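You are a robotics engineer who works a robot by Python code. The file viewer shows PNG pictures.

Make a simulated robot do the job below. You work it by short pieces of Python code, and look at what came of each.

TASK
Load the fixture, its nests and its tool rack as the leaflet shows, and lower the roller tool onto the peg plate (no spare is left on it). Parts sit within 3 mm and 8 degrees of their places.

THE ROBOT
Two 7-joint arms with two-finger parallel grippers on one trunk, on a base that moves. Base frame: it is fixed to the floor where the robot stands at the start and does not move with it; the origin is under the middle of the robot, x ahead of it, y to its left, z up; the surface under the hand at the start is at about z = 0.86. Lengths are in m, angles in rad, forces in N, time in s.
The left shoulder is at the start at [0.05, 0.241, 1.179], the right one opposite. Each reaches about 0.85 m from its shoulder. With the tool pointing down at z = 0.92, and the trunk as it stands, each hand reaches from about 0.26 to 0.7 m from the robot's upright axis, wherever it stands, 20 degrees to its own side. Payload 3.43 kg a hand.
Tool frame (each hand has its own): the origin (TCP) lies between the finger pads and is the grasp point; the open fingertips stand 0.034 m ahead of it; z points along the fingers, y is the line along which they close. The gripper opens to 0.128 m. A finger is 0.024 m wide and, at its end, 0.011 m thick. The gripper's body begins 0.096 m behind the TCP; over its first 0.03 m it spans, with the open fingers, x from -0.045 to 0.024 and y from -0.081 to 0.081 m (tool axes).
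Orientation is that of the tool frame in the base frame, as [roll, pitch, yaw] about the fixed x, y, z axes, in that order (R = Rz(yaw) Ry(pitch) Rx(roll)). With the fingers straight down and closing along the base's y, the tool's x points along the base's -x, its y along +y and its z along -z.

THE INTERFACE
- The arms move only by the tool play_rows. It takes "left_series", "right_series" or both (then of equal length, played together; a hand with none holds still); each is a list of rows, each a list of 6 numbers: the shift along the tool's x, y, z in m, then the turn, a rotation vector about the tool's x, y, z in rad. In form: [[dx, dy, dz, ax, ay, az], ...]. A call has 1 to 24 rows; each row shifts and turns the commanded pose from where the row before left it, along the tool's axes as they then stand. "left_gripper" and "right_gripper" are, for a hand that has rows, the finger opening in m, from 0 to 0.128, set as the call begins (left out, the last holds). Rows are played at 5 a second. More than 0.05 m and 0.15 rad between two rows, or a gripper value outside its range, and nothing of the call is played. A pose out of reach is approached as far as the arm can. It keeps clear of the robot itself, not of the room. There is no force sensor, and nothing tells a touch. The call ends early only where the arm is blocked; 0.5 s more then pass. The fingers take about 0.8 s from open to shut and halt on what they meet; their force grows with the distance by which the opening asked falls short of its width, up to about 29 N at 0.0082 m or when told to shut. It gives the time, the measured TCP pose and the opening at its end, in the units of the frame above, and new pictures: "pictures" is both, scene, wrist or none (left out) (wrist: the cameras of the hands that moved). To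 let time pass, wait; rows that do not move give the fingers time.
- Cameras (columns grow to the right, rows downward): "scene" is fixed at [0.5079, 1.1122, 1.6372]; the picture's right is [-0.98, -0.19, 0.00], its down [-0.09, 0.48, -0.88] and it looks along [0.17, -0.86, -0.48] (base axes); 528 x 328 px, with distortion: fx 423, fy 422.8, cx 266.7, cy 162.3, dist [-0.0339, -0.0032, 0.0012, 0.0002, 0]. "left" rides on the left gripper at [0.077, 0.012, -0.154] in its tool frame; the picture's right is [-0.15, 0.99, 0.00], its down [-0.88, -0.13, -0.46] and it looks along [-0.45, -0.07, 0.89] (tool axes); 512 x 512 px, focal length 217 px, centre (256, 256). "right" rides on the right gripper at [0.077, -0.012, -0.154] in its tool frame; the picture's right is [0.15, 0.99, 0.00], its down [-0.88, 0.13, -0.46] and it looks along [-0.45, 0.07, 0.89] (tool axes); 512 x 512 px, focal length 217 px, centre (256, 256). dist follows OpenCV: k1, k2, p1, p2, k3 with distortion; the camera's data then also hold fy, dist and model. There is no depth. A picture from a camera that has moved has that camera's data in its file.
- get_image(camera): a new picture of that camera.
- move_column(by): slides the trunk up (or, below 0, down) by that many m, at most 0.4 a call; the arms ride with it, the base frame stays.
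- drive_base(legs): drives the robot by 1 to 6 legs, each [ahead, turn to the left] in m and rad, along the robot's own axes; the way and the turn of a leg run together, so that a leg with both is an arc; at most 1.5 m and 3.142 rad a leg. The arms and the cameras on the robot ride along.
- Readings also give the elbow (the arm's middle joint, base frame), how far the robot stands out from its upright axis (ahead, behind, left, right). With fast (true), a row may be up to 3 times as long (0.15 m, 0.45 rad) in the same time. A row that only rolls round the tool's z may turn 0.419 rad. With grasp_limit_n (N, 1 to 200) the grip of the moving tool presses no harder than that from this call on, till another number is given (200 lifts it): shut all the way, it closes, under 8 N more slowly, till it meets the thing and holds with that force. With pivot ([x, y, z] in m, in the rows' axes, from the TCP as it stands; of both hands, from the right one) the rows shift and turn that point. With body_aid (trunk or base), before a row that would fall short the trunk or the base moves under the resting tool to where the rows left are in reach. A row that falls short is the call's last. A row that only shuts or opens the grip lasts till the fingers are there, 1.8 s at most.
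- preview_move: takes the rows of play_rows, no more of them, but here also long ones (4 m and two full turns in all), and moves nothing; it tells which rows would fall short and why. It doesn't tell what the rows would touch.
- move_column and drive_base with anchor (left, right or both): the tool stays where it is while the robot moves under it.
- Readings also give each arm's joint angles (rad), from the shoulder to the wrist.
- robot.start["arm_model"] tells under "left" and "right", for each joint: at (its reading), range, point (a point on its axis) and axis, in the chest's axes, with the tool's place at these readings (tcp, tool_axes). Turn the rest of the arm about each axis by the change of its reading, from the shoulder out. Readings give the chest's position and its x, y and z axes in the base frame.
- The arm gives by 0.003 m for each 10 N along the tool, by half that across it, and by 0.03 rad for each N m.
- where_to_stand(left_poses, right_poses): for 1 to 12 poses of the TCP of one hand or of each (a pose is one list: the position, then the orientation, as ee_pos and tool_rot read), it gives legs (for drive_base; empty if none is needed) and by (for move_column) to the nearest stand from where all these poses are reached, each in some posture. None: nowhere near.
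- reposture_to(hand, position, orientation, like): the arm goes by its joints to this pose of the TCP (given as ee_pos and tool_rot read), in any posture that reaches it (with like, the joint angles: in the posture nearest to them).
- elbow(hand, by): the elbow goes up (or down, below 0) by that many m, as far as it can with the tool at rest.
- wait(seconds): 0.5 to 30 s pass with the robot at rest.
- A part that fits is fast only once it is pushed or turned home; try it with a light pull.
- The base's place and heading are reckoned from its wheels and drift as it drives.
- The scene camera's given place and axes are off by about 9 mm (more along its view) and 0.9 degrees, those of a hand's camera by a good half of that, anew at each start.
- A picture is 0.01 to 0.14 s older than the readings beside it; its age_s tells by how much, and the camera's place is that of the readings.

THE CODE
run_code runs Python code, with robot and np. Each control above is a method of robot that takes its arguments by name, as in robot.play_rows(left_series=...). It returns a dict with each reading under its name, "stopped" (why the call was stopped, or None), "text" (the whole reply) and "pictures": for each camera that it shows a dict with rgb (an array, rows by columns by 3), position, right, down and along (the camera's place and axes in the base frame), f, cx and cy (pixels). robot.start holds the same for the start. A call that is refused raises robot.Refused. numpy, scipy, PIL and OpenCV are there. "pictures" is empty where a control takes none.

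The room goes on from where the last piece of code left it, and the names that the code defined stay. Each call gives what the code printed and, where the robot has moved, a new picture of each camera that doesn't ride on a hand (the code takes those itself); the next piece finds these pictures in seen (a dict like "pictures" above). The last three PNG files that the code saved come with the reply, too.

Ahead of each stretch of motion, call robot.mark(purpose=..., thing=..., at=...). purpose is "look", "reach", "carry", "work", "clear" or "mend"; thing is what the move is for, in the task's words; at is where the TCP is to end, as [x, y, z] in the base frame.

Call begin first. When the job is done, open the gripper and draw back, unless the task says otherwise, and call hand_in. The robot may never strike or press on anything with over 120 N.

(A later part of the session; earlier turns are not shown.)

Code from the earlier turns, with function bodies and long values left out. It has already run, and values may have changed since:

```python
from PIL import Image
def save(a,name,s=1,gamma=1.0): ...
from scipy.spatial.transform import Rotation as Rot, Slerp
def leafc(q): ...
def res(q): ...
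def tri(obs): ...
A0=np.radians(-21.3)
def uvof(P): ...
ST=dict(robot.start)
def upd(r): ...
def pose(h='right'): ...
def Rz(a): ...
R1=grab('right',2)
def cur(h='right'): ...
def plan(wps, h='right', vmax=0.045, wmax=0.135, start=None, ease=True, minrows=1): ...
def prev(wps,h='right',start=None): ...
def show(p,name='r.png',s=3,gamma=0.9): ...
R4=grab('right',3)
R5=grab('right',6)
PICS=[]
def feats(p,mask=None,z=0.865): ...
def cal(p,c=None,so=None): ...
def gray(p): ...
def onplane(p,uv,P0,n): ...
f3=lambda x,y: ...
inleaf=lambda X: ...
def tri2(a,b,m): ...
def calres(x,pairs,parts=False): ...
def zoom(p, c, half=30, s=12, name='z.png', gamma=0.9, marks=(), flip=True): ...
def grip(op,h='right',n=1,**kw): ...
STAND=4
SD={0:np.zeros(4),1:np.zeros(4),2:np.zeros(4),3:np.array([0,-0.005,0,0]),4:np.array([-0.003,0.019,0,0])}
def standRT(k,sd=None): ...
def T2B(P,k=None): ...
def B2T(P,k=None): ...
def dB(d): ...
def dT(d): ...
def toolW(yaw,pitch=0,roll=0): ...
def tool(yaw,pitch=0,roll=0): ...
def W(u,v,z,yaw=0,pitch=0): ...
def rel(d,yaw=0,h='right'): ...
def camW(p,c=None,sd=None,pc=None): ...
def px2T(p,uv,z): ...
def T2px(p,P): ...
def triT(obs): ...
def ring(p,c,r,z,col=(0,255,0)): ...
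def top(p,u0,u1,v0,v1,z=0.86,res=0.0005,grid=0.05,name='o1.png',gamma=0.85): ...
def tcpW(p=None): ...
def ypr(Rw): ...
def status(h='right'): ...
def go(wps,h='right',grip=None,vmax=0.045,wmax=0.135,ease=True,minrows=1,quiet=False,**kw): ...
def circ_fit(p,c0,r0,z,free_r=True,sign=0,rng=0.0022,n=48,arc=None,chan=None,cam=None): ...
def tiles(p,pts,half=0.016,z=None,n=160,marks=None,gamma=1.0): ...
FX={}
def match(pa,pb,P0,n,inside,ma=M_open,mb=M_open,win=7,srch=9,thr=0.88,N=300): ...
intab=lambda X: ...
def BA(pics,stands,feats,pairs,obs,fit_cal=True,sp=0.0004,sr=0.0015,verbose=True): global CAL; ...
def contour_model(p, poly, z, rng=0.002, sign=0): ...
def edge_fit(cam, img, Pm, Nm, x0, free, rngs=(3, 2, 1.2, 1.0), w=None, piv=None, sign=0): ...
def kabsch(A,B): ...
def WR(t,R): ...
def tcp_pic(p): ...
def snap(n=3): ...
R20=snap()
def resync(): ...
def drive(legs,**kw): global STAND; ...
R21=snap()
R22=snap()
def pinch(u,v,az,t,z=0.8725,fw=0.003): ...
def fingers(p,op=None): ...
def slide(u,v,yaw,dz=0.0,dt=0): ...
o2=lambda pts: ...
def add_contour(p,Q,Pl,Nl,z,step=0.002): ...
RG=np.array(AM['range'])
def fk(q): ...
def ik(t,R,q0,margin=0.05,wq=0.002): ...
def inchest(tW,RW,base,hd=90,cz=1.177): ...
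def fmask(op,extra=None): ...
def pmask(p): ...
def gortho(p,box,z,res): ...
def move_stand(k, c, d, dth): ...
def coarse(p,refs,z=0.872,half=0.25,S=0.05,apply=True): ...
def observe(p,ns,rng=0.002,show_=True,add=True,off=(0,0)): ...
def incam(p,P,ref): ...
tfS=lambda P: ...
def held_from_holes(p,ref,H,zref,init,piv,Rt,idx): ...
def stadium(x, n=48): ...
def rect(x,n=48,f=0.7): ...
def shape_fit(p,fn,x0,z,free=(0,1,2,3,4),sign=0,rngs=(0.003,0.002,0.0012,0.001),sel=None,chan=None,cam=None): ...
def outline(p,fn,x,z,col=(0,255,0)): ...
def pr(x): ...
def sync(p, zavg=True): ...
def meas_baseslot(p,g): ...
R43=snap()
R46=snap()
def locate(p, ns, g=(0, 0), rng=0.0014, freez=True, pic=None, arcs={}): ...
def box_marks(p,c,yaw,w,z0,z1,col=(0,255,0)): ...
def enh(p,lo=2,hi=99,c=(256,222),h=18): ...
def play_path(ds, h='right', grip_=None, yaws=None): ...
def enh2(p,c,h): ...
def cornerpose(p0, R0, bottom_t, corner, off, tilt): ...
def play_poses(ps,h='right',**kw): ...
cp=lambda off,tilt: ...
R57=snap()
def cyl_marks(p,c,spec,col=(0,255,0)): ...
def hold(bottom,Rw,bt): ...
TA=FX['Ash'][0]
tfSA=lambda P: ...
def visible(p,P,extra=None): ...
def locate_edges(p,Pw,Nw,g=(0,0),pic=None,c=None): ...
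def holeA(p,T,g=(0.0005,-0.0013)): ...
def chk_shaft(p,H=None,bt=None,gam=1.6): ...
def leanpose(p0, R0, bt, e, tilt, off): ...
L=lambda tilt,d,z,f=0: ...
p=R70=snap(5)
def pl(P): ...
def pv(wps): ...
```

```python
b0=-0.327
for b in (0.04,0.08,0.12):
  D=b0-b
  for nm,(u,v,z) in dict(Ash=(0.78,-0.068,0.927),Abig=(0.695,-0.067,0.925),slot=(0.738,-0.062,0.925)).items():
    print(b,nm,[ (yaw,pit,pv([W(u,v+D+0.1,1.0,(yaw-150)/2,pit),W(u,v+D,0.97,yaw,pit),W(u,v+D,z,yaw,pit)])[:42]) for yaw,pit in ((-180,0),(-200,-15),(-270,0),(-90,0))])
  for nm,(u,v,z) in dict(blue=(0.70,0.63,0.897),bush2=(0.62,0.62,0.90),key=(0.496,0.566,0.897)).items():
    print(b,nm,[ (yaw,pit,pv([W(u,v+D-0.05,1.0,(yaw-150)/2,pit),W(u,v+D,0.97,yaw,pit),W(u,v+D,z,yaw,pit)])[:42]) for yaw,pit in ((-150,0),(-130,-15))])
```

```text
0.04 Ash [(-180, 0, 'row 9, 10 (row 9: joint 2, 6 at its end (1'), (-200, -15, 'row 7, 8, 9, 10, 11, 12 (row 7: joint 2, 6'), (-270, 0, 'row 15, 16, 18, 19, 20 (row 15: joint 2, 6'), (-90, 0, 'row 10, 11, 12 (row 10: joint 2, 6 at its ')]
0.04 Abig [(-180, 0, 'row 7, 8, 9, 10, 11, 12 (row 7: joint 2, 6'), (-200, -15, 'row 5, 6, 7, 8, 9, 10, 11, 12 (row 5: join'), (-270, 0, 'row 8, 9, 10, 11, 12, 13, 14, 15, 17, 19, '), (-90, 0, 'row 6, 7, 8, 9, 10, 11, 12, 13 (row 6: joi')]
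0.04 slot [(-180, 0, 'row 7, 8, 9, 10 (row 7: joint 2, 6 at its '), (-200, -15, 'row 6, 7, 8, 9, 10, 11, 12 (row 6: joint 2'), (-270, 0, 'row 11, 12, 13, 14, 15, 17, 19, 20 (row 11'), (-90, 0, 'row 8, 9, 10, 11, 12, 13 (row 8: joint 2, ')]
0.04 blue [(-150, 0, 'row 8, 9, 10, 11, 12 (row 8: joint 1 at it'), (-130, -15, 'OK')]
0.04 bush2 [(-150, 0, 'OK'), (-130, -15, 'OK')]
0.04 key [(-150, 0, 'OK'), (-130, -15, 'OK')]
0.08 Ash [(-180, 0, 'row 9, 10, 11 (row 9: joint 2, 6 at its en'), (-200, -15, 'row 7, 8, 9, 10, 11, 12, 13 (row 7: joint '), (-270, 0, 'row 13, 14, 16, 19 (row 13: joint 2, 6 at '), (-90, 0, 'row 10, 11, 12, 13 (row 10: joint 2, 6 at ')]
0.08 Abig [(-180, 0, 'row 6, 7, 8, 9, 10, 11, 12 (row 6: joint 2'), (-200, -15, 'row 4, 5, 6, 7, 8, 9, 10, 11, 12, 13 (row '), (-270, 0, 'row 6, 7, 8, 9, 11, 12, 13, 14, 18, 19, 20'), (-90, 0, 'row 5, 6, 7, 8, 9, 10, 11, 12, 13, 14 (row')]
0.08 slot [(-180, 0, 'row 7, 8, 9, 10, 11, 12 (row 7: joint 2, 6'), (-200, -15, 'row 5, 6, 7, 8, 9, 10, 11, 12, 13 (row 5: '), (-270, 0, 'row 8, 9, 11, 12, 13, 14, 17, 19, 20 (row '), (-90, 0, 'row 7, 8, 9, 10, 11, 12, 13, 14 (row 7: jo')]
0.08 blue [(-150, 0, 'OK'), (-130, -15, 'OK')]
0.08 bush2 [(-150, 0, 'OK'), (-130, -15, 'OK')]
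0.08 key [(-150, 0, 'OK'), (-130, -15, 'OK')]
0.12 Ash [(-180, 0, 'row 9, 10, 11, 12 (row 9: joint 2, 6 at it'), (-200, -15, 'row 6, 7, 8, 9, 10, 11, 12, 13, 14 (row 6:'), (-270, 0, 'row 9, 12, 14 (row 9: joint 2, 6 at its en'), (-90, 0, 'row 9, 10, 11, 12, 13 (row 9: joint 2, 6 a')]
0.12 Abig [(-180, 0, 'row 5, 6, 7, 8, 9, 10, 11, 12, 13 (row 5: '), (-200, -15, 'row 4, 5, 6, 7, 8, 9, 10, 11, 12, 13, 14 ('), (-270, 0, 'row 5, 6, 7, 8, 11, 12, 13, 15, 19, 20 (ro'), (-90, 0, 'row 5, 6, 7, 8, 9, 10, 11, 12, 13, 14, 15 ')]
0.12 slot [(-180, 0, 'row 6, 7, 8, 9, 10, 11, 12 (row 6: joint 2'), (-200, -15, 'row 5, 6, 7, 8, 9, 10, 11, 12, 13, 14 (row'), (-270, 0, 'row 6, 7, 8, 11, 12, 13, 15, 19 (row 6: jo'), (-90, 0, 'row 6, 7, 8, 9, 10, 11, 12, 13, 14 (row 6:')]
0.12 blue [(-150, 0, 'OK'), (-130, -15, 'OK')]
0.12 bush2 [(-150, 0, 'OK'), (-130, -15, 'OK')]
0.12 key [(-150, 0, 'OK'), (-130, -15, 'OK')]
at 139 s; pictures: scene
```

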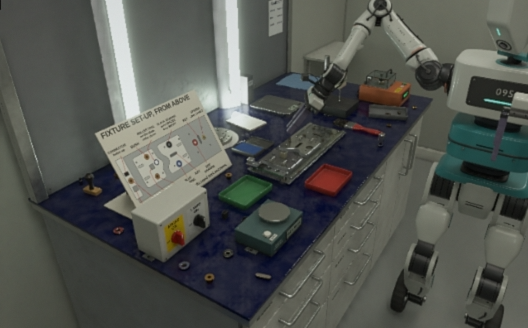

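```python
print({k:v for k,v in ST.items() if 'column' in k or 'chest' in k or 'trunk' in k})
print(robot.start['text'][:1500])
qn=np.array(ST['right_joint angles'])
rs=np.random.RandomState(0)
def sols(tW,RW,base,hd=90,cz=1.177,n=14):
    t,R=inchest(tW,RW,base,hd,cz); out=[]
    for i in range(n):
        q0=qn+rs.randn(7)*0.7*(i>0); q,e=ik(t,R,q0,margin=0.08,wq=0.0005)
        if e<0.002:
            el=fk(q)[2][3]; out.append((q,Rz(np.radians(hd))@el+[base[0],base[1],cz]))
    return out
for q,el in sols([0.695,-0.067,0.925],toolW(-180,0),(0.1,0.05)): print(q.round(2),el.round(2))
print()
for q,el in sols([0.78,-0.067,0.925],toolW(-180,0),(0.1,0.05)): print(q.round(2),el.round(2))
```

```text
{'trunk travel left (down, up)': [-0.346, 0.055], 'chest position': [-0.0205, -0.3272, 1.1758], 'chest axes': [[0.3458, 0.9383, 0.0], [-0.9383, 0.3458, 0.0], [0.0, 0.0, 1.0]]}
time: 0.0
left_ee_pos: [0.4304, 0.0944, 1.1376]
left_tool_rot: [-3.141, 0.003, -3.139]
left_opening: 0.1279
left_joint angles: [2.169, 0.447, -1.738, 1.607, 2.11, -1.655, 1.14]
left_elbow: [0.2891, 0.3571, 1.3371]
right_ee_pos: [0.4089, -0.2375, 1.0816]
right_tool_rot: [3.14, 0.001, 3.14]
right_opening: 0.1278
right_joint angles: [1.632, 0.885, -1.182, 1.909, -1.377, 1.967, -2.068]
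right_elbow: [0.2629, -0.4674, 1.1975]
trunk travel left (down, up): [-0.35, 0.051]
robot x, y, heading: [-0.0003, 0.0007, -0.003]
stands out: [0.476, 0.28, 0.421, 0.539]
chest position: [-0.0005, -0.0002, 1.1779]
chest axes: [[1.0, 0.0, 0.0], [0.0, 1.0, 0.0], [0.0, 0.0, 1.0]]
[ 0.26  2.49 -2.13  1.88  0.18  0.58 -0.59] [0.54 0.03 1.4 ]
[ 0.26  2.49 -2.13  1.88  0.18  0.58 -0.59] [0.54 0.03 1.4 ]
[ 2.02  1.08  1.38  1.88 -1.71 -1.31  1.75] [0.62 0.22 1.24]
[ 0.26  2.49 -2.13  1.88  0.18  0.58 -0.59] [0.54 0.03 1.4 ]
[ 0.15  2.43 -2.14  1.88 -2.74 -0.61  2.37] [0.56 0.06 1.4 ]
[ 0.26  2.49 -2.13  1.88  0.18  0.58 -0.59] [0.54 0.03 1.4 ]
[ 0.26  2.49 -2.13  1.88  0.18  0.58 -0.59] [0.54 0.03 1.4 ]
[ 0.11  2.41 -2.14  1.88 -2.67 -0.62  2.32] [0.56 0.06 1.39]
[ 0.26  2.49 -2.13  1.88  0.18  0.58 -0.59] [0.54 0.03 1.4 ]
[-0.52  2.17 -2.02  1.88 -1.98 -0.99  1.85] [0.61 0.17 1.32]
[ 0.26  2.49 -2.13  1.88  0.18  0.58 -0.59] [0.54 0.03 1.4 ]
[ 0.26  2.49 -2.13  1.88  0.18  0.58 -0.59] [0.54 0.03 1.4 ]
[ 0.26  2.49 -2.13  1.88  0.18  0.58 -0.59] [0.54 0.03 1.4 ]
[ 0.26  2.49 -2.13  1.88  0.18  0.58 -0.59] [0.54 0.03 1.4 ]

[ 0.72  2.49 -2.01  1.52 -0.56  0.84  0.02] [ 0.54 -0.06  1.35]
[ 0.72  2.49 -2.01  1.52 -0.56  0.84  0.02] [ 0.54 -0.06  1.35]
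[ 0.72  2.49 -2.01  1.52 -0.56  0.84  0.02] [ 0.54 -0.06  1.35]
[ 0.72  2.49 -2.01  1.52 -0.56  0.84  0.02] [ 0.54 -0.06  1.35]
[ 0.72  2.49 -2.01  1.52 -0.56  0.84  0.02] [ 0.54 -0.06  1.35]
[ 0.72  2.49 -2.01  1.52 -0.56  0.84  0.02] [ 0.54 -0.06  1.35]
[ 0.69  2.48 -2.02  1.52 -0.52  0.83 -0.01] [ 0.55 -0.06  1.35]
[ 0.72  2.49 -2.01  1.52 -0.56  0.84  0.02] [ 0.54 -0.06  1.35]
[ 0.72  2.49 -2.01  1.52 -0.56  0.84  0.02] [ 0.54 -0.06  1.35]
[ 0.72  2.49 -2.01  1.52 -0.56  0.84  0.02] [ 0.54 -0.06  1.35]
[ 0.72  2.49 -2.01  1.52 -0.56  0.84  0.02] [ 0.54 -0.06  1.35]
[ 0.72  2.49 -2.01  1.52 -0.56  0.84  0.02] [ 0.54 -0.06  1.35]
[ 0.4   2.36 -2.1   1.52 -0.02  0.76 -0.35] [0.57 0.01 1.36]
[ 0.72  2.49 -2.01  1.52 -0.56  0.84  0.02] [ 0.54 -0.06  1.35]
at 139 s; pictures: none, as the robot has not moved
```

```python
def baseW():
    b=ST['robot x, y, heading']; return B2T([b[0],b[1],0])[:2],np.degrees(b[2]-A0-SD[STAND][2])
def hyp(base,hd):
    b,h=baseW(); Q=Rz(np.radians(h-hd))
    def f(u,v,z,yaw=0,pit=0):
        t=Q@(np.array([u-base[0],v-base[1],z]))+[b[0],b[1],0]; return WR(t,Q@toolW(yaw,pit))
    return f
for base,hd in (((0.10,-0.08),90),((0.10,-0.02),90),((0.10,0.12),72),((0.10,0.18),65),((0.10,0.22),60)):
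  f=hyp(base,hd); print(base,hd)
  for nm,(u,v,z) in dict(Ash=(0.78,-0.068,0.927),Abig=(0.695,-0.067,0.925),slot=(0.738,-0.062,0.925)).items():
    print('  ',nm,[ (yaw,pit,pv([f(u,v+0.12,1.0,(yaw-150-90+hd)/2,pit),f(u,v,0.97,yaw,pit),f(u,v,z,yaw,pit)])[-90:][:0]+pv([f(u,v+0.12,1.0,(yaw-150-90+hd)/2,pit),f(u,v,0.97,yaw,pit),f(u,v,z,yaw,pit)])[:12]) for yaw,pit in ((-180,0),(-200,-15),(-270,0),(-90,0))])
  for nm,(u,v,z) in dict(blue=(0.70,0.63,0.897),bush2=(0.62,0.62,0.90),key=(0.496,0.566,0.897)).items():
    print('  ',nm,[ (yaw,pit,pv([f(u,v-0.05,1.0,(yaw-150-90+hd)/2,pit),f(u,v,0.97,yaw,pit),f(u,v,z,yaw,pit)])[:42]) for yaw,pit in ((-150,0),(-120,-15),(-120,-30))])
```

```text
(0.1, -0.08) 90
   Ash [(-180, 0, 'OK'), (-200, -15, 'row 10, 11 ('), (-270, 0, 'OK'), (-90, 0, 'OK')]
   Abig [(-180, 0, 'row 9, 10, 1'), (-200, -15, 'row 8, 9, 10'), (-270, 0, 'row 16, 17, '), (-90, 0, 'row 10, 11, ')]
   slot [(-180, 0, 'row 11 (row '), (-200, -15, 'row 9, 10, 1'), (-270, 0, 'row 20 (row '), (-90, 0, 'row 13 (row ')]
   blue [(-150, 0, 'row 8, 9, 10, 11, 12, 13 (row 8: joint 1 a'), (-120, -15, 'row 10, 11, 12, 15 (row 10: the arm is str'), (-120, -30, 'row 12, 15 (row 12: the arm is stretched; ')]
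   bush2 [(-150, 0, 'row 9, 10, 11, 12, 13 (row 9: joint 1, 2 a'), (-120, -15, 'row 11, 12 (row 11: the arm is stretched; '), (-120, -30, 'OK')]
   key [(-150, 0, 'OK'), (-120, -15, 'OK'), (-120, -30, 'OK')]
(0.1, -0.02) 90
   Ash [(-180, 0, 'OK'), (-200, -15, 'row 8, 9, 10'), (-270, 0, 'OK'), (-90, 0, 'row 13 (row ')]
   Abig [(-180, 0, 'row 7, 8, 9,'), (-200, -15, 'row 6, 7, 8,'), (-270, 0, 'row 13, 14, '), (-90, 0, 'row 9, 10, 1')]
   slot [(-180, 0, 'row 8, 9, 10'), (-200, -15, 'row 7, 8, 9,'), (-270, 0, 'row 15, 16, '), (-90, 0, 'row 10, 11, ')]
   blue [(-150, 0, 'row 8, 9, 10, 11, 12, 13 (row 8: joint 1 a'), (-120, -15, 'row 9, 10, 11, 12, 13 (row 9: joint 1, 2 a'), (-120, -30, 'OK')]
   bush2 [(-150, 0, 'row 10, 11 (row 10: the arm is stretched; '), (-120, -15, 'OK'), (-120, -30, 'OK')]
   key [(-150, 0, 'OK'), (-120, -15, 'OK'), (-120, -30, 'OK')]
(0.1, 0.12) 72
   Ash [(-180, 0, 'OK'), (-200, -15, 'OK'), (-270, 0, 'OK'), (-90, 0, 'OK')]
   Abig [(-180, 0, 'row 8, 9, 10'), (-200, -15, 'row 7, 8, 9,'), (-270, 0, 'row 15, 16, '), (-90, 0, 'row 13, 14, ')]
   slot [(-180, 0, 'OK'), (-200, -15, 'row 7, 8, 9 '), (-270, 0, 'OK'), (-90, 0, 'OK')]
   blue [(-150, 0, 'row 12, 13 (row 12: the arm is stretched; '), (-120, -15, 'OK'), (-120, -30, 'OK')]
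   bush2 [(-150, 0, 'OK'), (-120, -15, 'OK'), (-120, -30, 'OK')]
   key [(-150, 0, 'OK'), (-120, -15, 'OK'), (-120, -30, 'OK')]
(0.1, 0.18) 65
   Ash [(-180, 0, 'OK'), (-200, -15, 'OK'), (-270, 0, 'OK'), (-90, 0, 'OK')]
   Abig [(-180, 0, 'OK'), (-200, -15, 'row 7, 8, 9 '), (-270, 0, 'OK'), (-90, 0, 'OK')]
   slot [(-180, 0, 'OK'), (-200, -15, 'OK'), (-270, 0, 'OK'), (-90, 0, 'OK')]
   blue [(-150, 0, 'row 13 (row 13: the arm is stretched; shor'), (-120, -15, 'OK'), (-120, -30, 'OK')]
   bush2 [(-150, 0, 'OK'), (-120, -15, 'OK'), (-120, -30, 'OK')]
   key [(-150, 0, 'OK'), (-120, -15, 'OK'), (-120, -30, 'OK')]
(0.1, 0.22) 60
   Ash [(-180, 0, 'OK'), (-200, -15, 'OK'), (-270, 0, 'OK'), (-90, 0, 'OK')]
   Abig [(-180, 0, 'OK'), (-200, -15, 'row 8, 9 (ro'), (-270, 0, 'OK'), (-90, 0, 'OK')]
   slot [(-180, 0, 'OK'), (-200, -15, 'OK'), (-270, 0, 'OK'), (-90, 0, 'OK')]
   blue [(-150, 0, 'OK'), (-120, -15, 'OK'), (-120, -30, 'OK')]
   bush2 [(-150, 0, 'OK'), (-120, -15, 'OK'), (-120, -30, 'OK')]
   key [(-150, 0, 'OK'), (-120, -15, 'OK'), (-120, -30, 'row 6, 7, 8 (row 6: joint 4 at its end (1 ')]
at 139 s; pictures: scene
```

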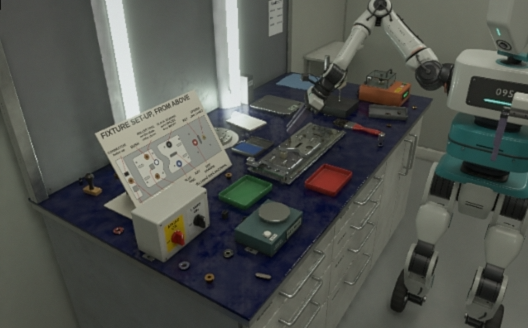

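```python
robot.mark(purpose='reach',thing='spacer',at=[float(x) for x in T2B([0.515,-0.483,0.896])])
wp=[W(0.70,-0.07,1.0,-158,-22),W(0.522,-0.063,0.99,-180,0)]
print(pv(wp+[W(0.515,-0.063,0.895,-180,0)]))
if go(wp,grip=0.04):
    drive([[-0.42,0]])
    p=R71=snap(); coarse(p,[R22,R21,R20,R5]); show(p,'a.png',2); status()
```

```text
OK
t=141.3 uvz [ 0.5222 -0.0631  0.9921] yaw,pitch,side [-1.7979e+02 -6.0000e-02  4.4000e-01] open 0.0396 q [ 0.34  2.26 -0.53  2.31 -1.11  1.09  1.88] elbow [ 0.59 -0.32  1.36] base [ 0.099 -0.327] 89.4
  rows 8 err mm [ 0.2 -0.1  2.1] deg [-0.43 -0.06  0.21]
t=144.0 uvz [ 0.5197 -0.4993  0.9916] yaw,pitch,side [-179.33   -0.      0.38] open 0.0396 q [ 0.34  2.26 -0.53  2.31 -1.11  1.09  1.88] elbow [ 0.59 -0.76  1.36] base [ 0.104 -0.761] 89.9
coarse shift mm [-0.2  4.3] deg -0.25 score 0.11
t=144.0 uvz [ 0.5194 -0.4947  0.9916] yaw,pitch,side [-179.58   -0.      0.38] open 0.0396 q [ 0.34  2.26 -0.53  2.31 -1.11  1.09  1.88] elbow [ 0.59 -0.75  1.36] base [ 0.103 -0.754] 89.7
at 144 s; pictures: scene, a.png
```

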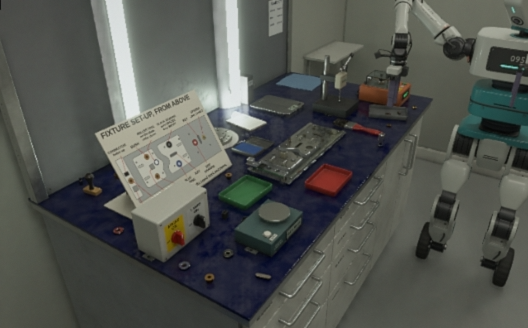

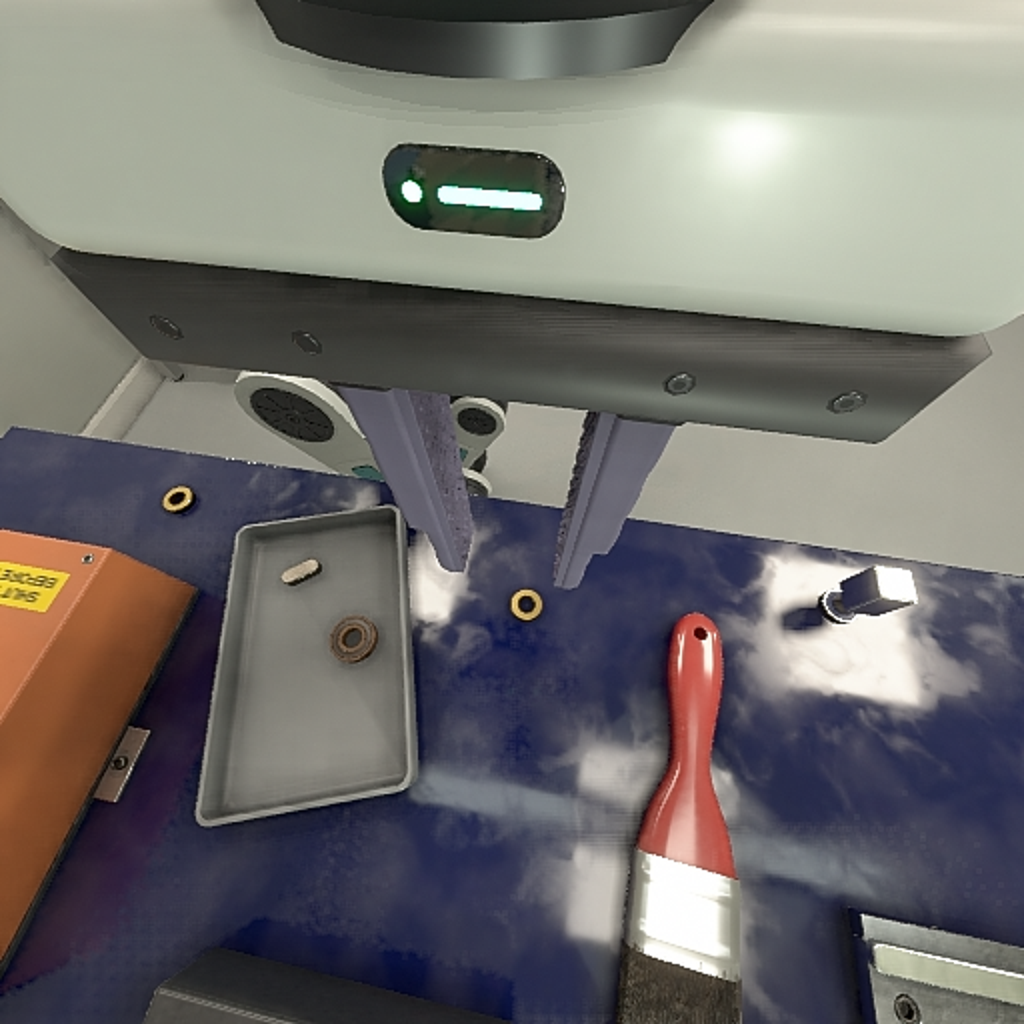

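```python
p=R71
c0=px2T(p,[511.5-526/2,511.5-604/2],0.865); print(c0)
yel=lambda a:(a[...,0]+a[...,1])/2-a[...,2]
for z in (0.862,0.865,0.868):
    c,r,e=circ_fit(p,c0,0.010,z,sign=-1,chan=yel); c2,r2,e2=circ_fit(p,c0,0.006,z,sign=1,chan=yel); print(z,c.round(4),round(r,5),c2.round(4),round(r2,5))
a=zoom(p,T2px(p,c0),20,12,None,0.7); b=zoom(p,[511.5-870/2,511.5-595/2],32,8,None,0.8); d=zoom(p,[511.5-178/2,511.5-498/2],20,12,None,0.7)
Image.fromarray(np.hstack([a,b[:492],d])).save('z.png')
```

```text
[ 0.51649716 -0.48775943  0.865     ]
0.862 [ 0.516  -0.4873] 0.01023 [ 0.5157 -0.4875] 0.00545
0.865 [ 0.5168 -0.4873] 0.01011 [ 0.5165 -0.4874] 0.00539
0.868 [ 0.5177 -0.4872] 0.01001 [ 0.5174 -0.4873] 0.00533
at 144 s; pictures: z.png
```

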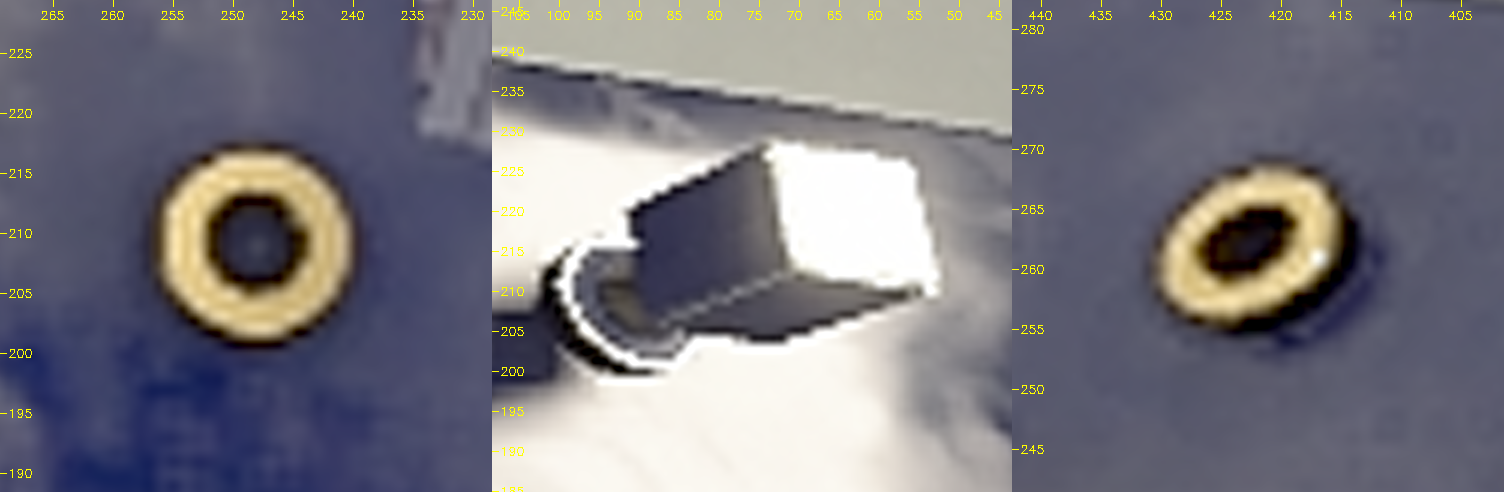

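```python
sync(R71)
go([W(0.5165,-0.4873,0.908,-180,0)],grip=0.034)
p=R72=snap()
def ringfit(p,c0,z,r1=0.010,r2=0.0055,chan=yel,rng=0.0022,arc=None):
    c,r,e=circ_fit(p,c0,r1,z,sign=-1,chan=chan,rng=rng,arc=arc); c2,rr,e2=circ_fit(p,c,r2,z,sign=1,chan=chan,rng=0.0015); print('ring z',z,c.round(4),round(r,5),c2.round(4),round(rr,5)); return c,c2
def tips(p):
    t,R=tcpW(p); return t+R@np.array([0,0,0.034])
c,c2=ringfit(p,[0.5165,-0.4873],0.864); print('tips',tips(p).round(4))
c71=ringfit(R71,[0.5165,-0.4873],0.864)[0]
print(triT([(R71,T2px(R71,[*c71,0.864])),(p,T2px(p,[*c,0.864]))]))
zoom(p,T2px(p,[*c,0.864]),36,10,'z.png',0.8,marks=fingers(p)+[ring(p,c,0.01,0.864,(255,0,0))]);
```

```text
t=145.8 uvz [ 0.5159 -0.4867  0.9083] yaw,pitch,side [-1.7993e+02 -6.0000e-02 -3.0000e-02] open 0.0347 q [ 0.09  2.11 -0.55  2.31 -1.41  0.91  2.08] elbow [ 0.61 -0.7   1.32] base [ 0.103 -0.755] 89.7
  rows 4 err mm [-0.6  0.6  0.3] deg [ 0.03 -0.06  0.07]
ring z 0.864 [ 0.5149 -0.4882] 0.01014 [ 0.5147 -0.4881] 0.00566
tips [ 0.5144 -0.4874  0.8741]
ring z 0.864 [ 0.5166 -0.4873] 0.01015 [ 0.5163 -0.4874] 0.00542
(array([ 0.52171113, -0.48701808,  0.88268292]), [array([ 0., -0.]), array([-0.1,  0. ])])
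at 146 s; pictures: scene, z.png
```

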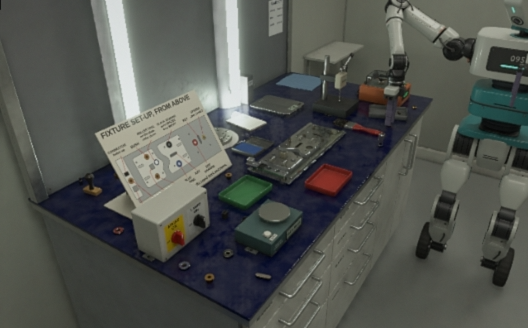

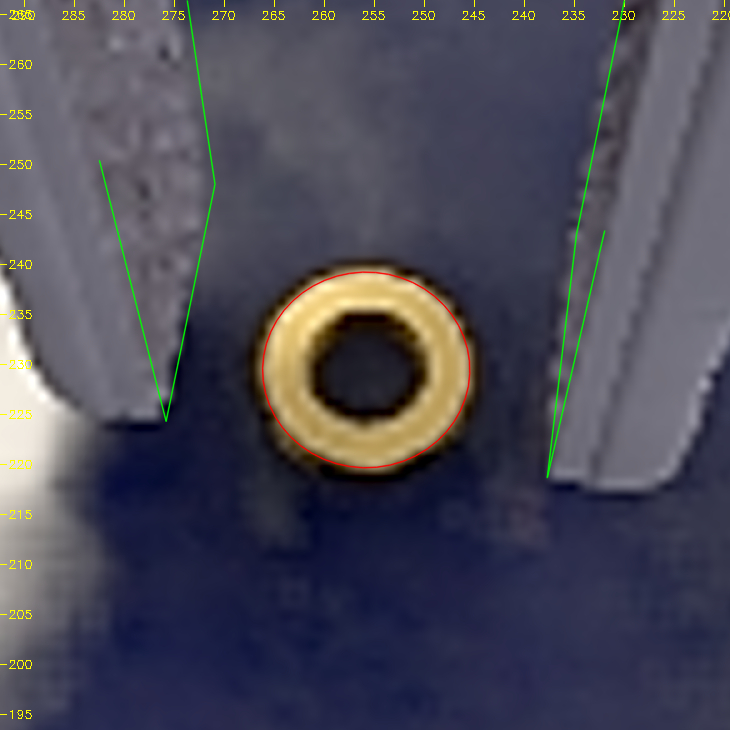

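```python
go([rel([0.0005,-0.0007,0.8938-0.908])],minrows=3)
grip(0)
p=R73=snap(); print('tips',tips(p).round(4)); c,c2=ringfit(p,[0.5149,-0.488],0.864,arc=None)
zoom(p,T2px(p,[*c,0.864]),30,10,'z.png',0.8,marks=fingers(p)+[ring(p,c,0.01,0.864,(255,0,0))]);
```

```text
t=146.7 uvz [ 0.5156 -0.4875  0.8933] yaw,pitch,side [-1.7993e+02 -6.0000e-02 -3.0000e-02] open 0.0344 q [ 0.05  2.08 -0.55  2.31 -1.46  0.89  2.1 ] elbow [ 0.62 -0.7   1.32] base [ 0.103 -0.755] 89.7
  rows 3 err mm [-1.4  0.5 -0.5] deg [ 0.03 -0.06  0.07]
opening 0.0188 t 147.4
tips [ 0.5176 -0.4877  0.8596]
ring z 0.864 [ 0.5172 -0.4882] 0.00998 [ 0.5172 -0.4883] 0.0057
at 147 s; pictures: scene, z.png
```

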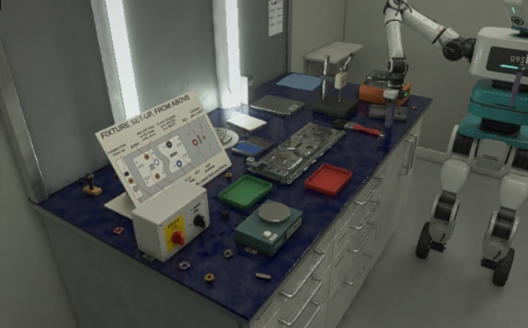

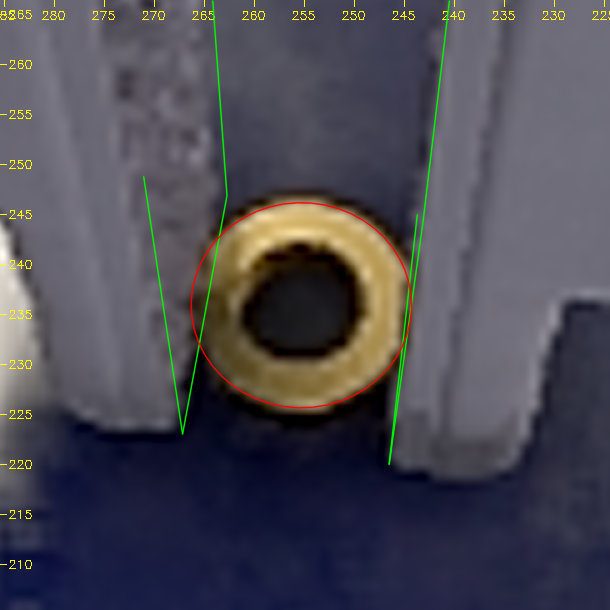

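```python
robot.mark(purpose='carry',thing='spacer',at=[float(x) for x in T2B([0.78,-0.068,0.925])])
go([rel([0,0,0.03]),W(0.535,-0.47,1.01,-180,0)])
p=R74=snap(); t,R=tcpW(p); zt=t[2]-0.034+0.0044; c,c2=ringfit(p,(t+R@[0,0,0.03])[:2],zt); print('ring in tool',R.T@(np.r_[c2,zt]-t))
if ST['right_opening']>0.017:
    drive([[0.15,0.06],[0.70,0],[0.11,-0.58]])
    p=R75=snap(); coarse(p,[R21,R4,R1,R20]); show(p,'a.png',2); status()
```

```text
t=149.0 uvz [ 0.534  -0.4685  1.0088] yaw,pitch,side [-1.7993e+02  6.0000e-02 -3.0000e-02] open 0.0188 q [ 0.28  2.23 -0.44  2.19 -1.07  1.16  1.84] elbow [ 0.59 -0.74  1.36] base [ 0.103 -0.755] 89.7
  rows 5 err mm [-1.   1.5 -1.2] deg [0.03 0.06 0.07]
ring z 0.9800651405661975 [ 0.5341 -0.4704] 0.00997 [ 0.534  -0.4704] 0.0058
ring in tool [-0.00031037  0.00056084  0.0295993 ]
t=155.6 uvz [0.606  0.2364 1.0082] yaw,pitch,side [ 1.4999e+02 -6.0000e-02  3.0000e-02] open 0.0188 q [ 0.28  2.23 -0.44  2.19 -1.07  1.16  1.84] elbow [ 0.52 -0.03  1.36] base [0.088 0.202] 59.7
coarse shift mm [  1.1 -18.2] deg -1.25 score 0.26
t=155.6 uvz [0.6077 0.2196 1.0082] yaw,pitch,side [ 1.4874e+02 -6.0000e-02  3.0000e-02] open 0.0188 q [ 0.28  2.23 -0.44  2.19 -1.07  1.16  1.84] elbow [ 0.52 -0.04  1.36] base [0.089 0.197] 58.4
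at 156 s; pictures: scene, a.png
```

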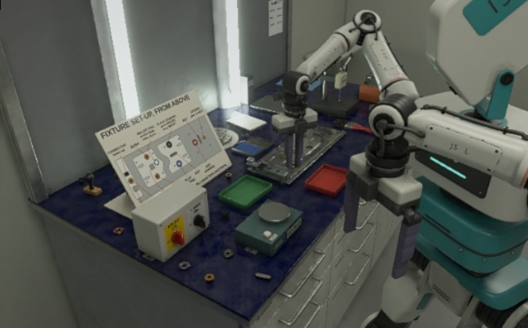

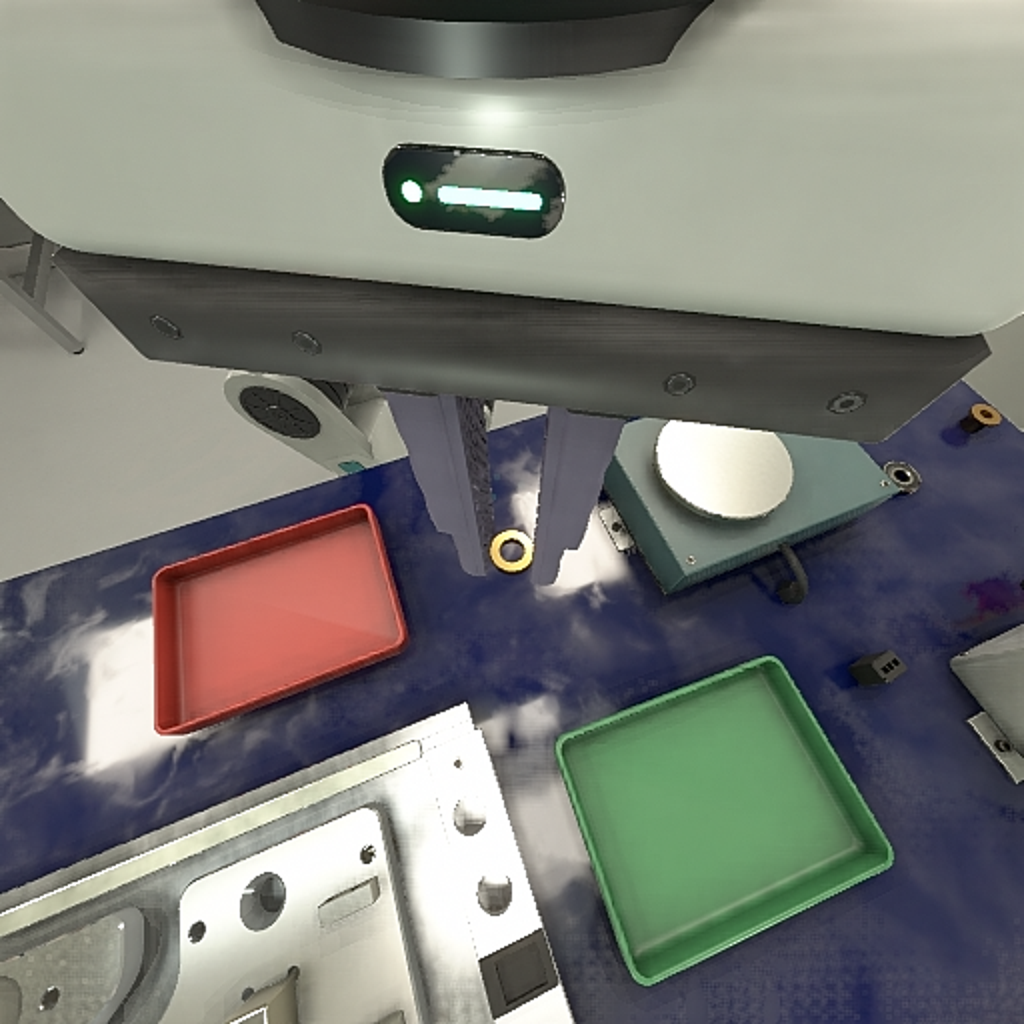

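```python
top(PICS[57][0],0.66,0.82,-0.16,0.10,0.891,0.00025,0.02,'o1.png',1.0)
top(PICS[46][0],0.66,0.83,-0.08,0.19,0.891,0.00025,0.02,'o2.png',1.0)
for i in range(30,46): print(i,camW(PICS[i][0])['position'].round(3),PICS[i][0].get('open'))
print({k:(v[0].round(4).tolist(),v[1]) for k,v in FX.items()})
```

```text
30 [ 0.866 -0.699  1.11 ] 0.0572
31 [ 0.6   -0.657  1.314] 0.0572
32 [ 0.604 -0.125  1.313] 0.0572
33 [ 0.723 -0.038  1.095] 0.0572
34 [ 0.724 -0.049  1.094] 0.0572
35 [ 0.724 -0.045  1.091] 0.0572
36 [ 0.723 -0.048  1.085] 0.0572
37 [ 0.765 -0.051  1.145] 0.0736
38 [ 0.934 -0.075  1.082] 0.0301
39 [ 0.937 -0.073  1.05 ] 0.0086
40 [ 0.809 -0.207  1.085] 0.0086
41 [ 0.809 -0.212  1.068] 0.0086
42 [ 0.808 -0.213  1.061] 0.0086
43 [ 0.775 -0.194  1.127] 0.0448
44 [ 0.66  -0.195  1.094] 0.04
45 [ 0.654 -0.198  1.062] 0.0186
{'f0': ([0.7809, 0.0995, 0.8795], 0.0065), 'f1': ([0.7798, 0.02, 0.8795], 0.0065), 'f2': ([0.7789, -0.0413, 0.8795], 0.0065), 'f3': ([0.7774, -0.1217, 0.8795], 0.0065), 'f4': ([0.7738, -0.1799, 0.8795], 0.0065), 'f5': ([0.7716, -0.2598, 0.8795], 0.0065), 'n0': ([0.699, 0.102, 0.8795], 0.0065), 'n1': ([0.6975, 0.0215, 0.8795], 0.0065), 'n2': ([0.6964, -0.0404, 0.8795], 0.0065), 'n3': ([0.6955, -0.1207, 0.8795], 0.0065), 'n4': ([0.692, -0.1788, 0.8795], 0.0065), 'n5': ([0.6904, -0.2589, 0.8795], 0.0065), 'big': ([0.7335, -0.1885, 0.873], 0.0143), 'sh': ([0.7325, -0.2465, 0.873], 0.006), 'r1': ([0.7344, 0.1572, 0.9], 0.008), 'r2': ([0.7021, 0.1563, 0.9002], 0.008), 'Bn0': ([0.6981, 0.1024, 0.891], 0.0034), 'Bf0': ([0.7814, 0.1012, 0.891], 0.0034), 'Bn1': ([0.6971, 0.0209, 0.891], 0.0034), 'Bf1': ([0.78, 0.0204, 0.891], 0.0034), 'Bbn': ([0.6972, 0.0515, 0.891], 0.0108), 'Bbf': ([0.7803, 0.0503, 0.891], 0.008), 'Af3': ([0.7787, -0.1233, 0.891], np.float64(0.0032172269712523165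)), 'An3': ([0.6957, -0.1222, 0.891], np.float64(0.003176186593186135)), 'Af2': ([0.7799, -0.0422, 0.891], np.float64(0.0035608614329608137)), 'An2': ([0.6963, -0.0408, 0.891], np.float64(0.003170236919020061)), 'Ash': ([0.7799, -0.0676, 0.891], np.float64(0.006034211128986594)), 'Abig': ([0.694, -0.0669, 0.891], np.float64(0.014380828448340955)), 's1': ([0.776, -0.219, 0.873], 0.0028), 's2': ([0.692, -0.218, 0.873], 0.0028), 'q0': ([0.7286, 0.0611, 0.891], 0.0026), 'q1': ([0.7484, 0.0596, 0.891], 0.0026), 'q2': ([0.7279, 0.041, 0.891], 0.0026), 'q3': ([0.748, 0.0408, 0.891], 0.0026)}
at 156 s; pictures: o1.png, o2.png
```

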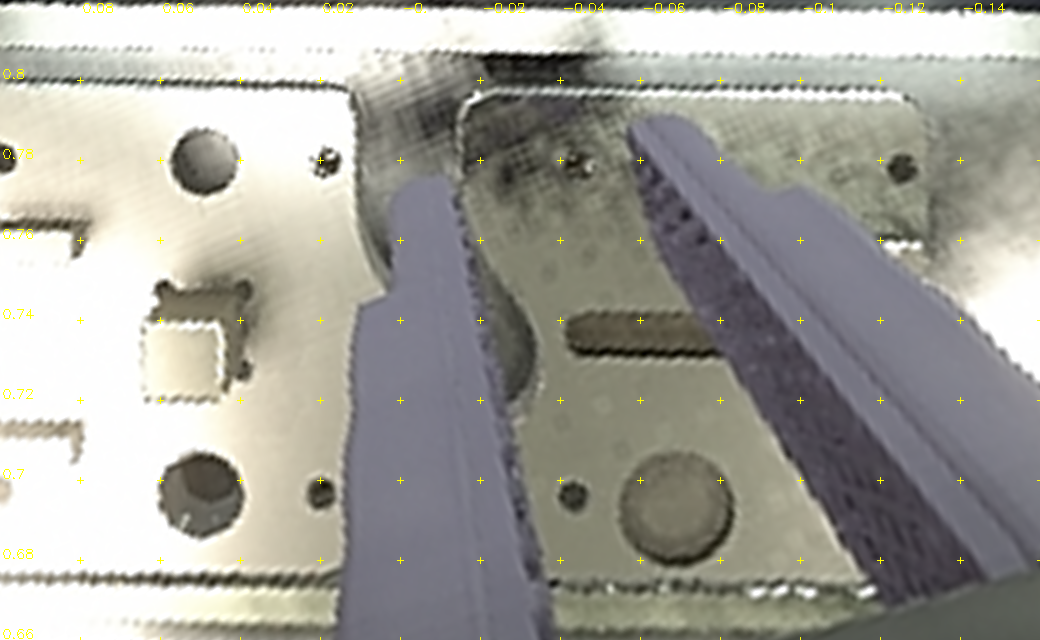

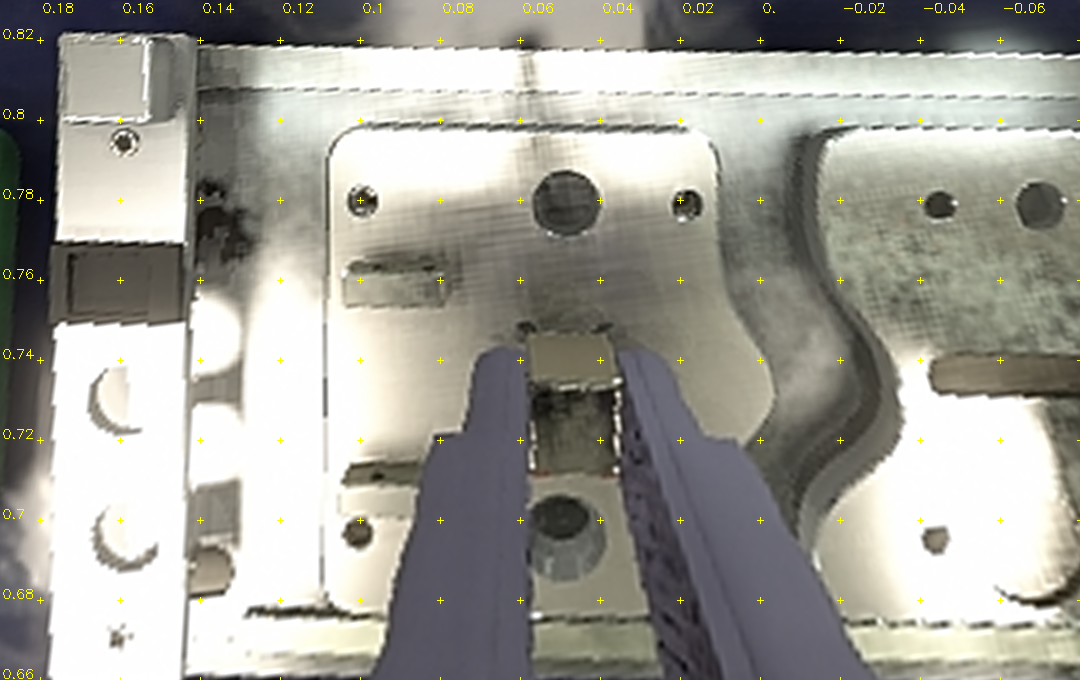

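```python
sync(R75)
wp=[W(0.73,0.03,0.99,-200,0),W(0.78,-0.068,0.957,-190,0)]
print(pv(wp+[W(0.78,-0.068,0.925,-190,0)]))
go(wp)
p=R76=snap(5); coarse(p,[R46,R57,R43,R70],z=0.891,half=0.10,S=0.015); show(p,'a.png',2)
top(p,0.66,0.82,-0.16,0.10,0.891,0.00025,0.02,'o1.png',1.0);
```

```text
OK
t=158.0 uvz [ 0.779  -0.0689  0.9565] yaw,pitch,side [170.23  -0.     0.21] open 0.0188 q [ 0.74  2.15 -1.33  1.39 -1.04  1.2   0.39] elbow [ 0.5  -0.11  1.29] base [0.089 0.197] 58.4
  rows 10 err mm [-1.  -0.9 -0.5] deg [-0.2   0.04  0.23]
coarse shift mm [0. 3.] deg 0.75 score 0.41
at 158 s; pictures: scene, a.png, o1.png
```

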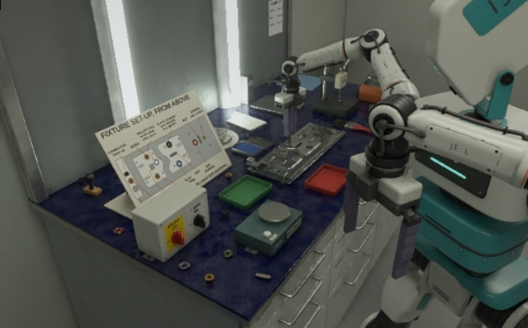

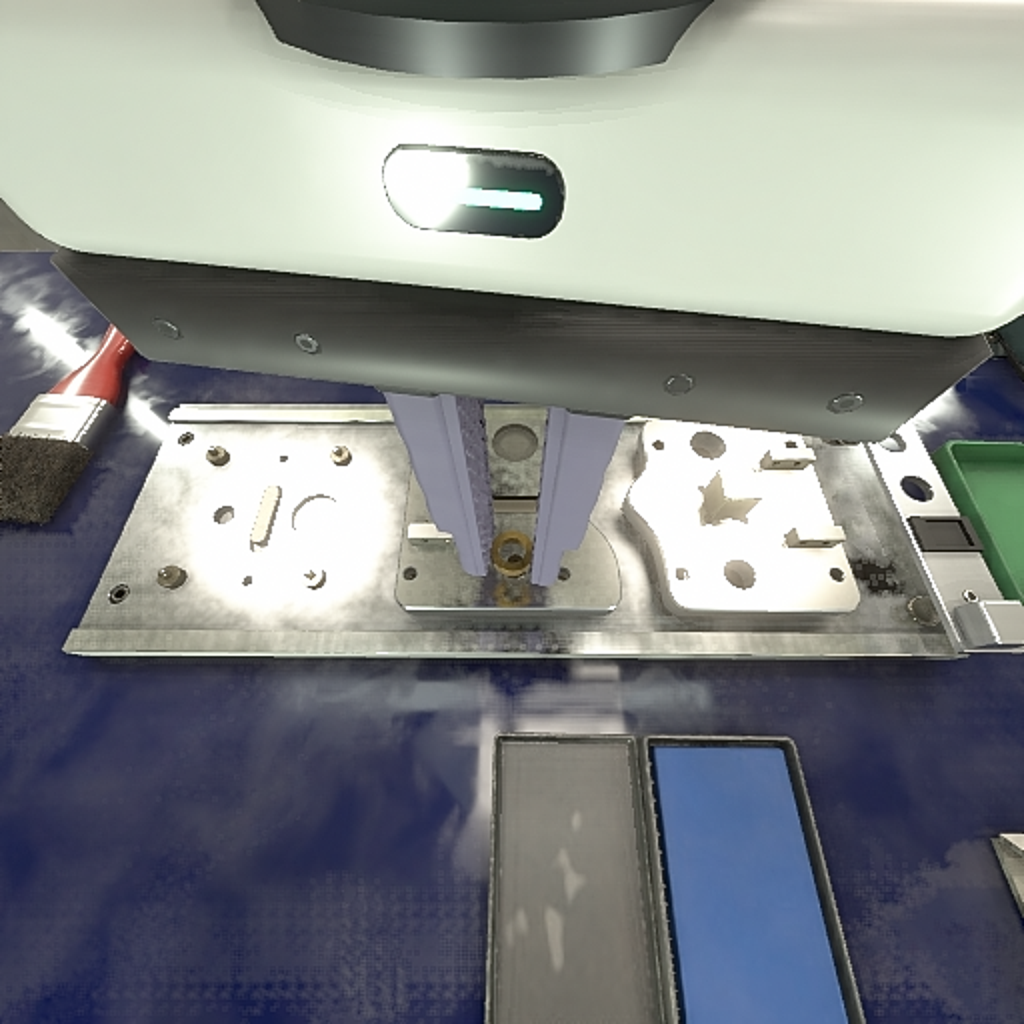

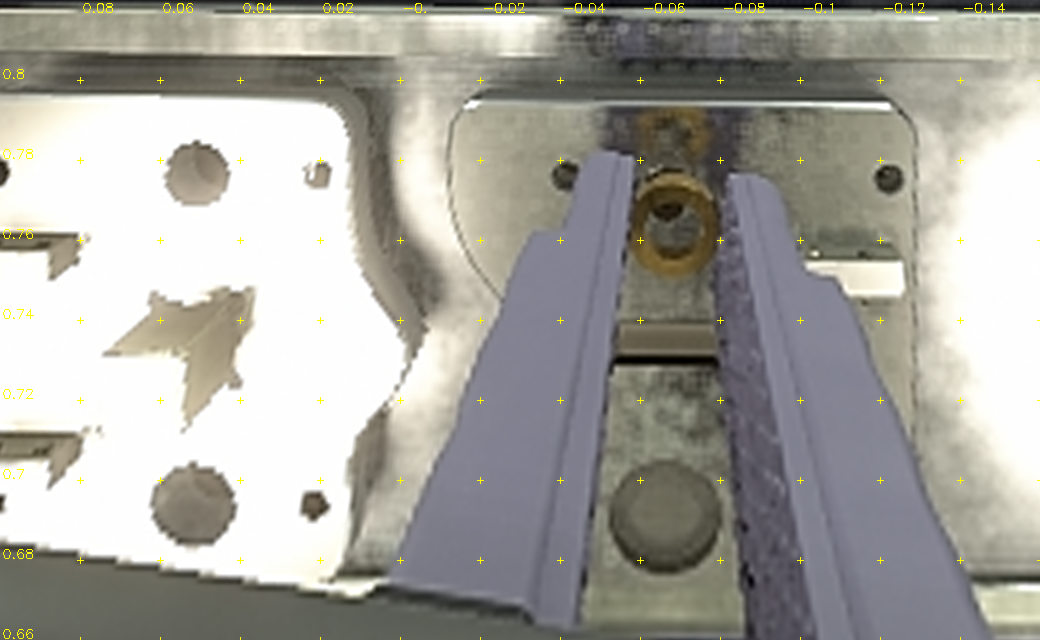

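```python
def reloc(p,ns,g=(0,0),pic='t.png',arcs={},rng=0.0014,yaw=True):
    f=locate(p,ns,g=g,pic=pic,arcs=arcs,rng=rng); M=np.array([FX[k][0] for k in ns]).mean(0); X=f(M)
    move_stand(p['stand'],X,M-X,-np.radians(f.yaw) if yaw else 0); return X[2]-M[2]
p=R76
dz=reloc(p,['Af3','Bbf','Abig','Bn1','Af2'],g=(-0.0035,0.001),arcs={'Af2':(20,200)},rng=0.002)
f=locate(p,['Af3','Bbf','Abig','Bn1','Af2'],arcs={'Af2':(20,200)},pic='t.png')
SPt=np.array([-0.0003,0.0003,0.0296])  # spacer top centre in tool
t,R=tcpW(p); P=t+R@SPt; H=f(TA); print('rel',((P-H)*1000).round(1))
mk=cyl_marks(p,H,[(0.006,H[2]),(0.006,H[2]+0.008),(0.004,H[2]+0.018)],(255,0,0))+cyl_marks(p,P,[(0.01,P[2]),(0.006,P[2])])
c=T2px(p,P); Image.fromarray(np.hstack([zoom(p,c,22,12,None,0.8,marks=mk),zoom(p,c,22,12,None,0.8)])).save('z.png')
```

```text
locate [-3.82  0.84 -0.58] yaw 0.12 res px [-0.   0.1 -0.  -0.1 -0.1  0.1  0.2  0.2 -0.  -0.3]
locate [ 0.02 -0.   -0.55] yaw 0.01 res px [-0.   0.1 -0.  -0.1 -0.1  0.1  0.2  0.2 -0.1 -0.3]
rel [ 0.7 -1.5 35.2]
at 158 s; pictures: t.png, z.png
```

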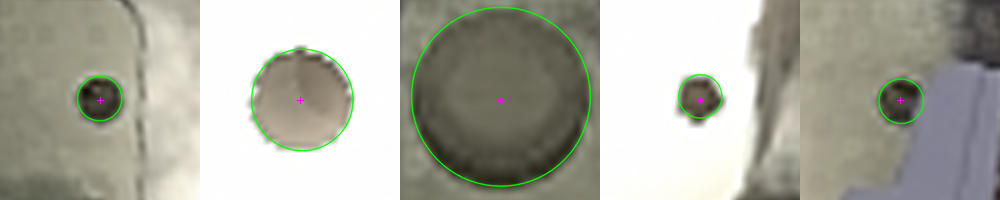

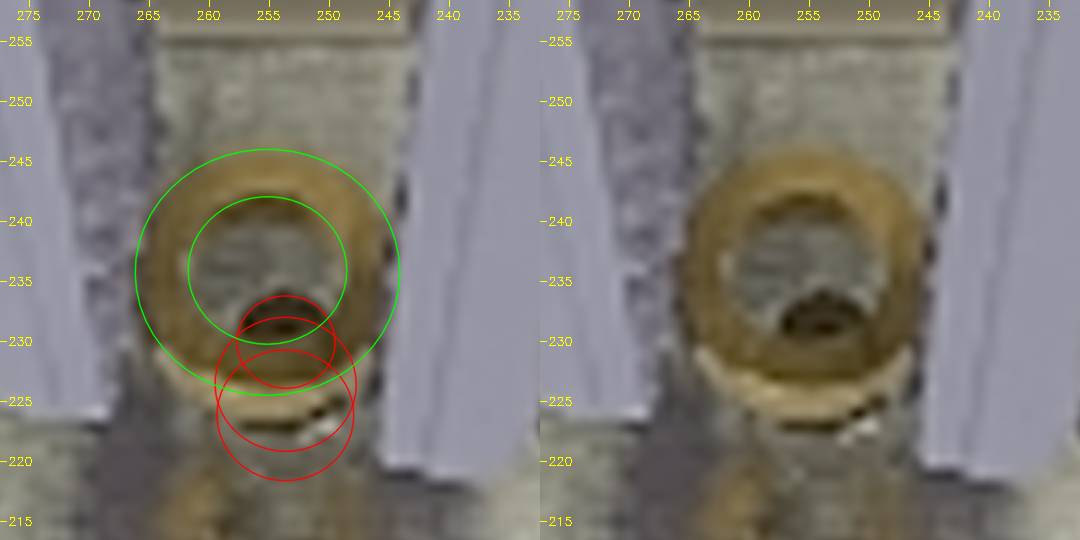

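```python
go([rel([-0.0009,0.0015,-0.006]),rel([-0.0009,0.0015,-0.0205])],vmax=0.01)
p=R77=snap(5)
NA=['Af3','Bbf','Abig','Bn1','Af2']
f=locate(p,NA,arcs={'Af2':(20,160)},pic='t.png')
SPt=np.array([0.0002,0.0003,0.028])
t,R=tcpW(p); P=t+R@SPt; H=f(TA); print('rel',((P-H)*1000).round(1))
mk=cyl_marks(p,H,[(0.006,H[2]+0.008),(0.004,H[2]+0.018)],(255,0,0))+cyl_marks(p,P,[(0.01,P[2]),(0.006,P[2]),(0.01,P[2]-0.006),(0.006,P[2]-0.006)])
c=T2px(p,P); Image.fromarray(np.hstack([zoom(p,c,18,15,None,0.8,marks=mk),zoom(p,c,18,15,None,0.8)])).save('z.png')
```

```text
t=159.0 uvz [ 0.7817 -0.0645  0.937 ] yaw,pitch,side [ 1.7086e+02 -0.0000e+00  9.0000e-02] open 0.0188 q [ 0.77  2.12 -1.38  1.4  -1.06  1.17  0.4 ] elbow [ 0.51 -0.11  1.28] base [0.09  0.191] 59.0
  rows 4 err mm [-1.1  0.8  0.5] deg [-0.09  0.01  0.23]
locate [0.88 1.18 0.2 ] yaw 0.13 res px [-0.1  0.  -0.1 -0.1 -0.2  0.1  0.3  0.2  0.1 -0.2]
rel [ 1.   0.9 17.1]
at 159 s; pictures: scene, t.png, z.png
```

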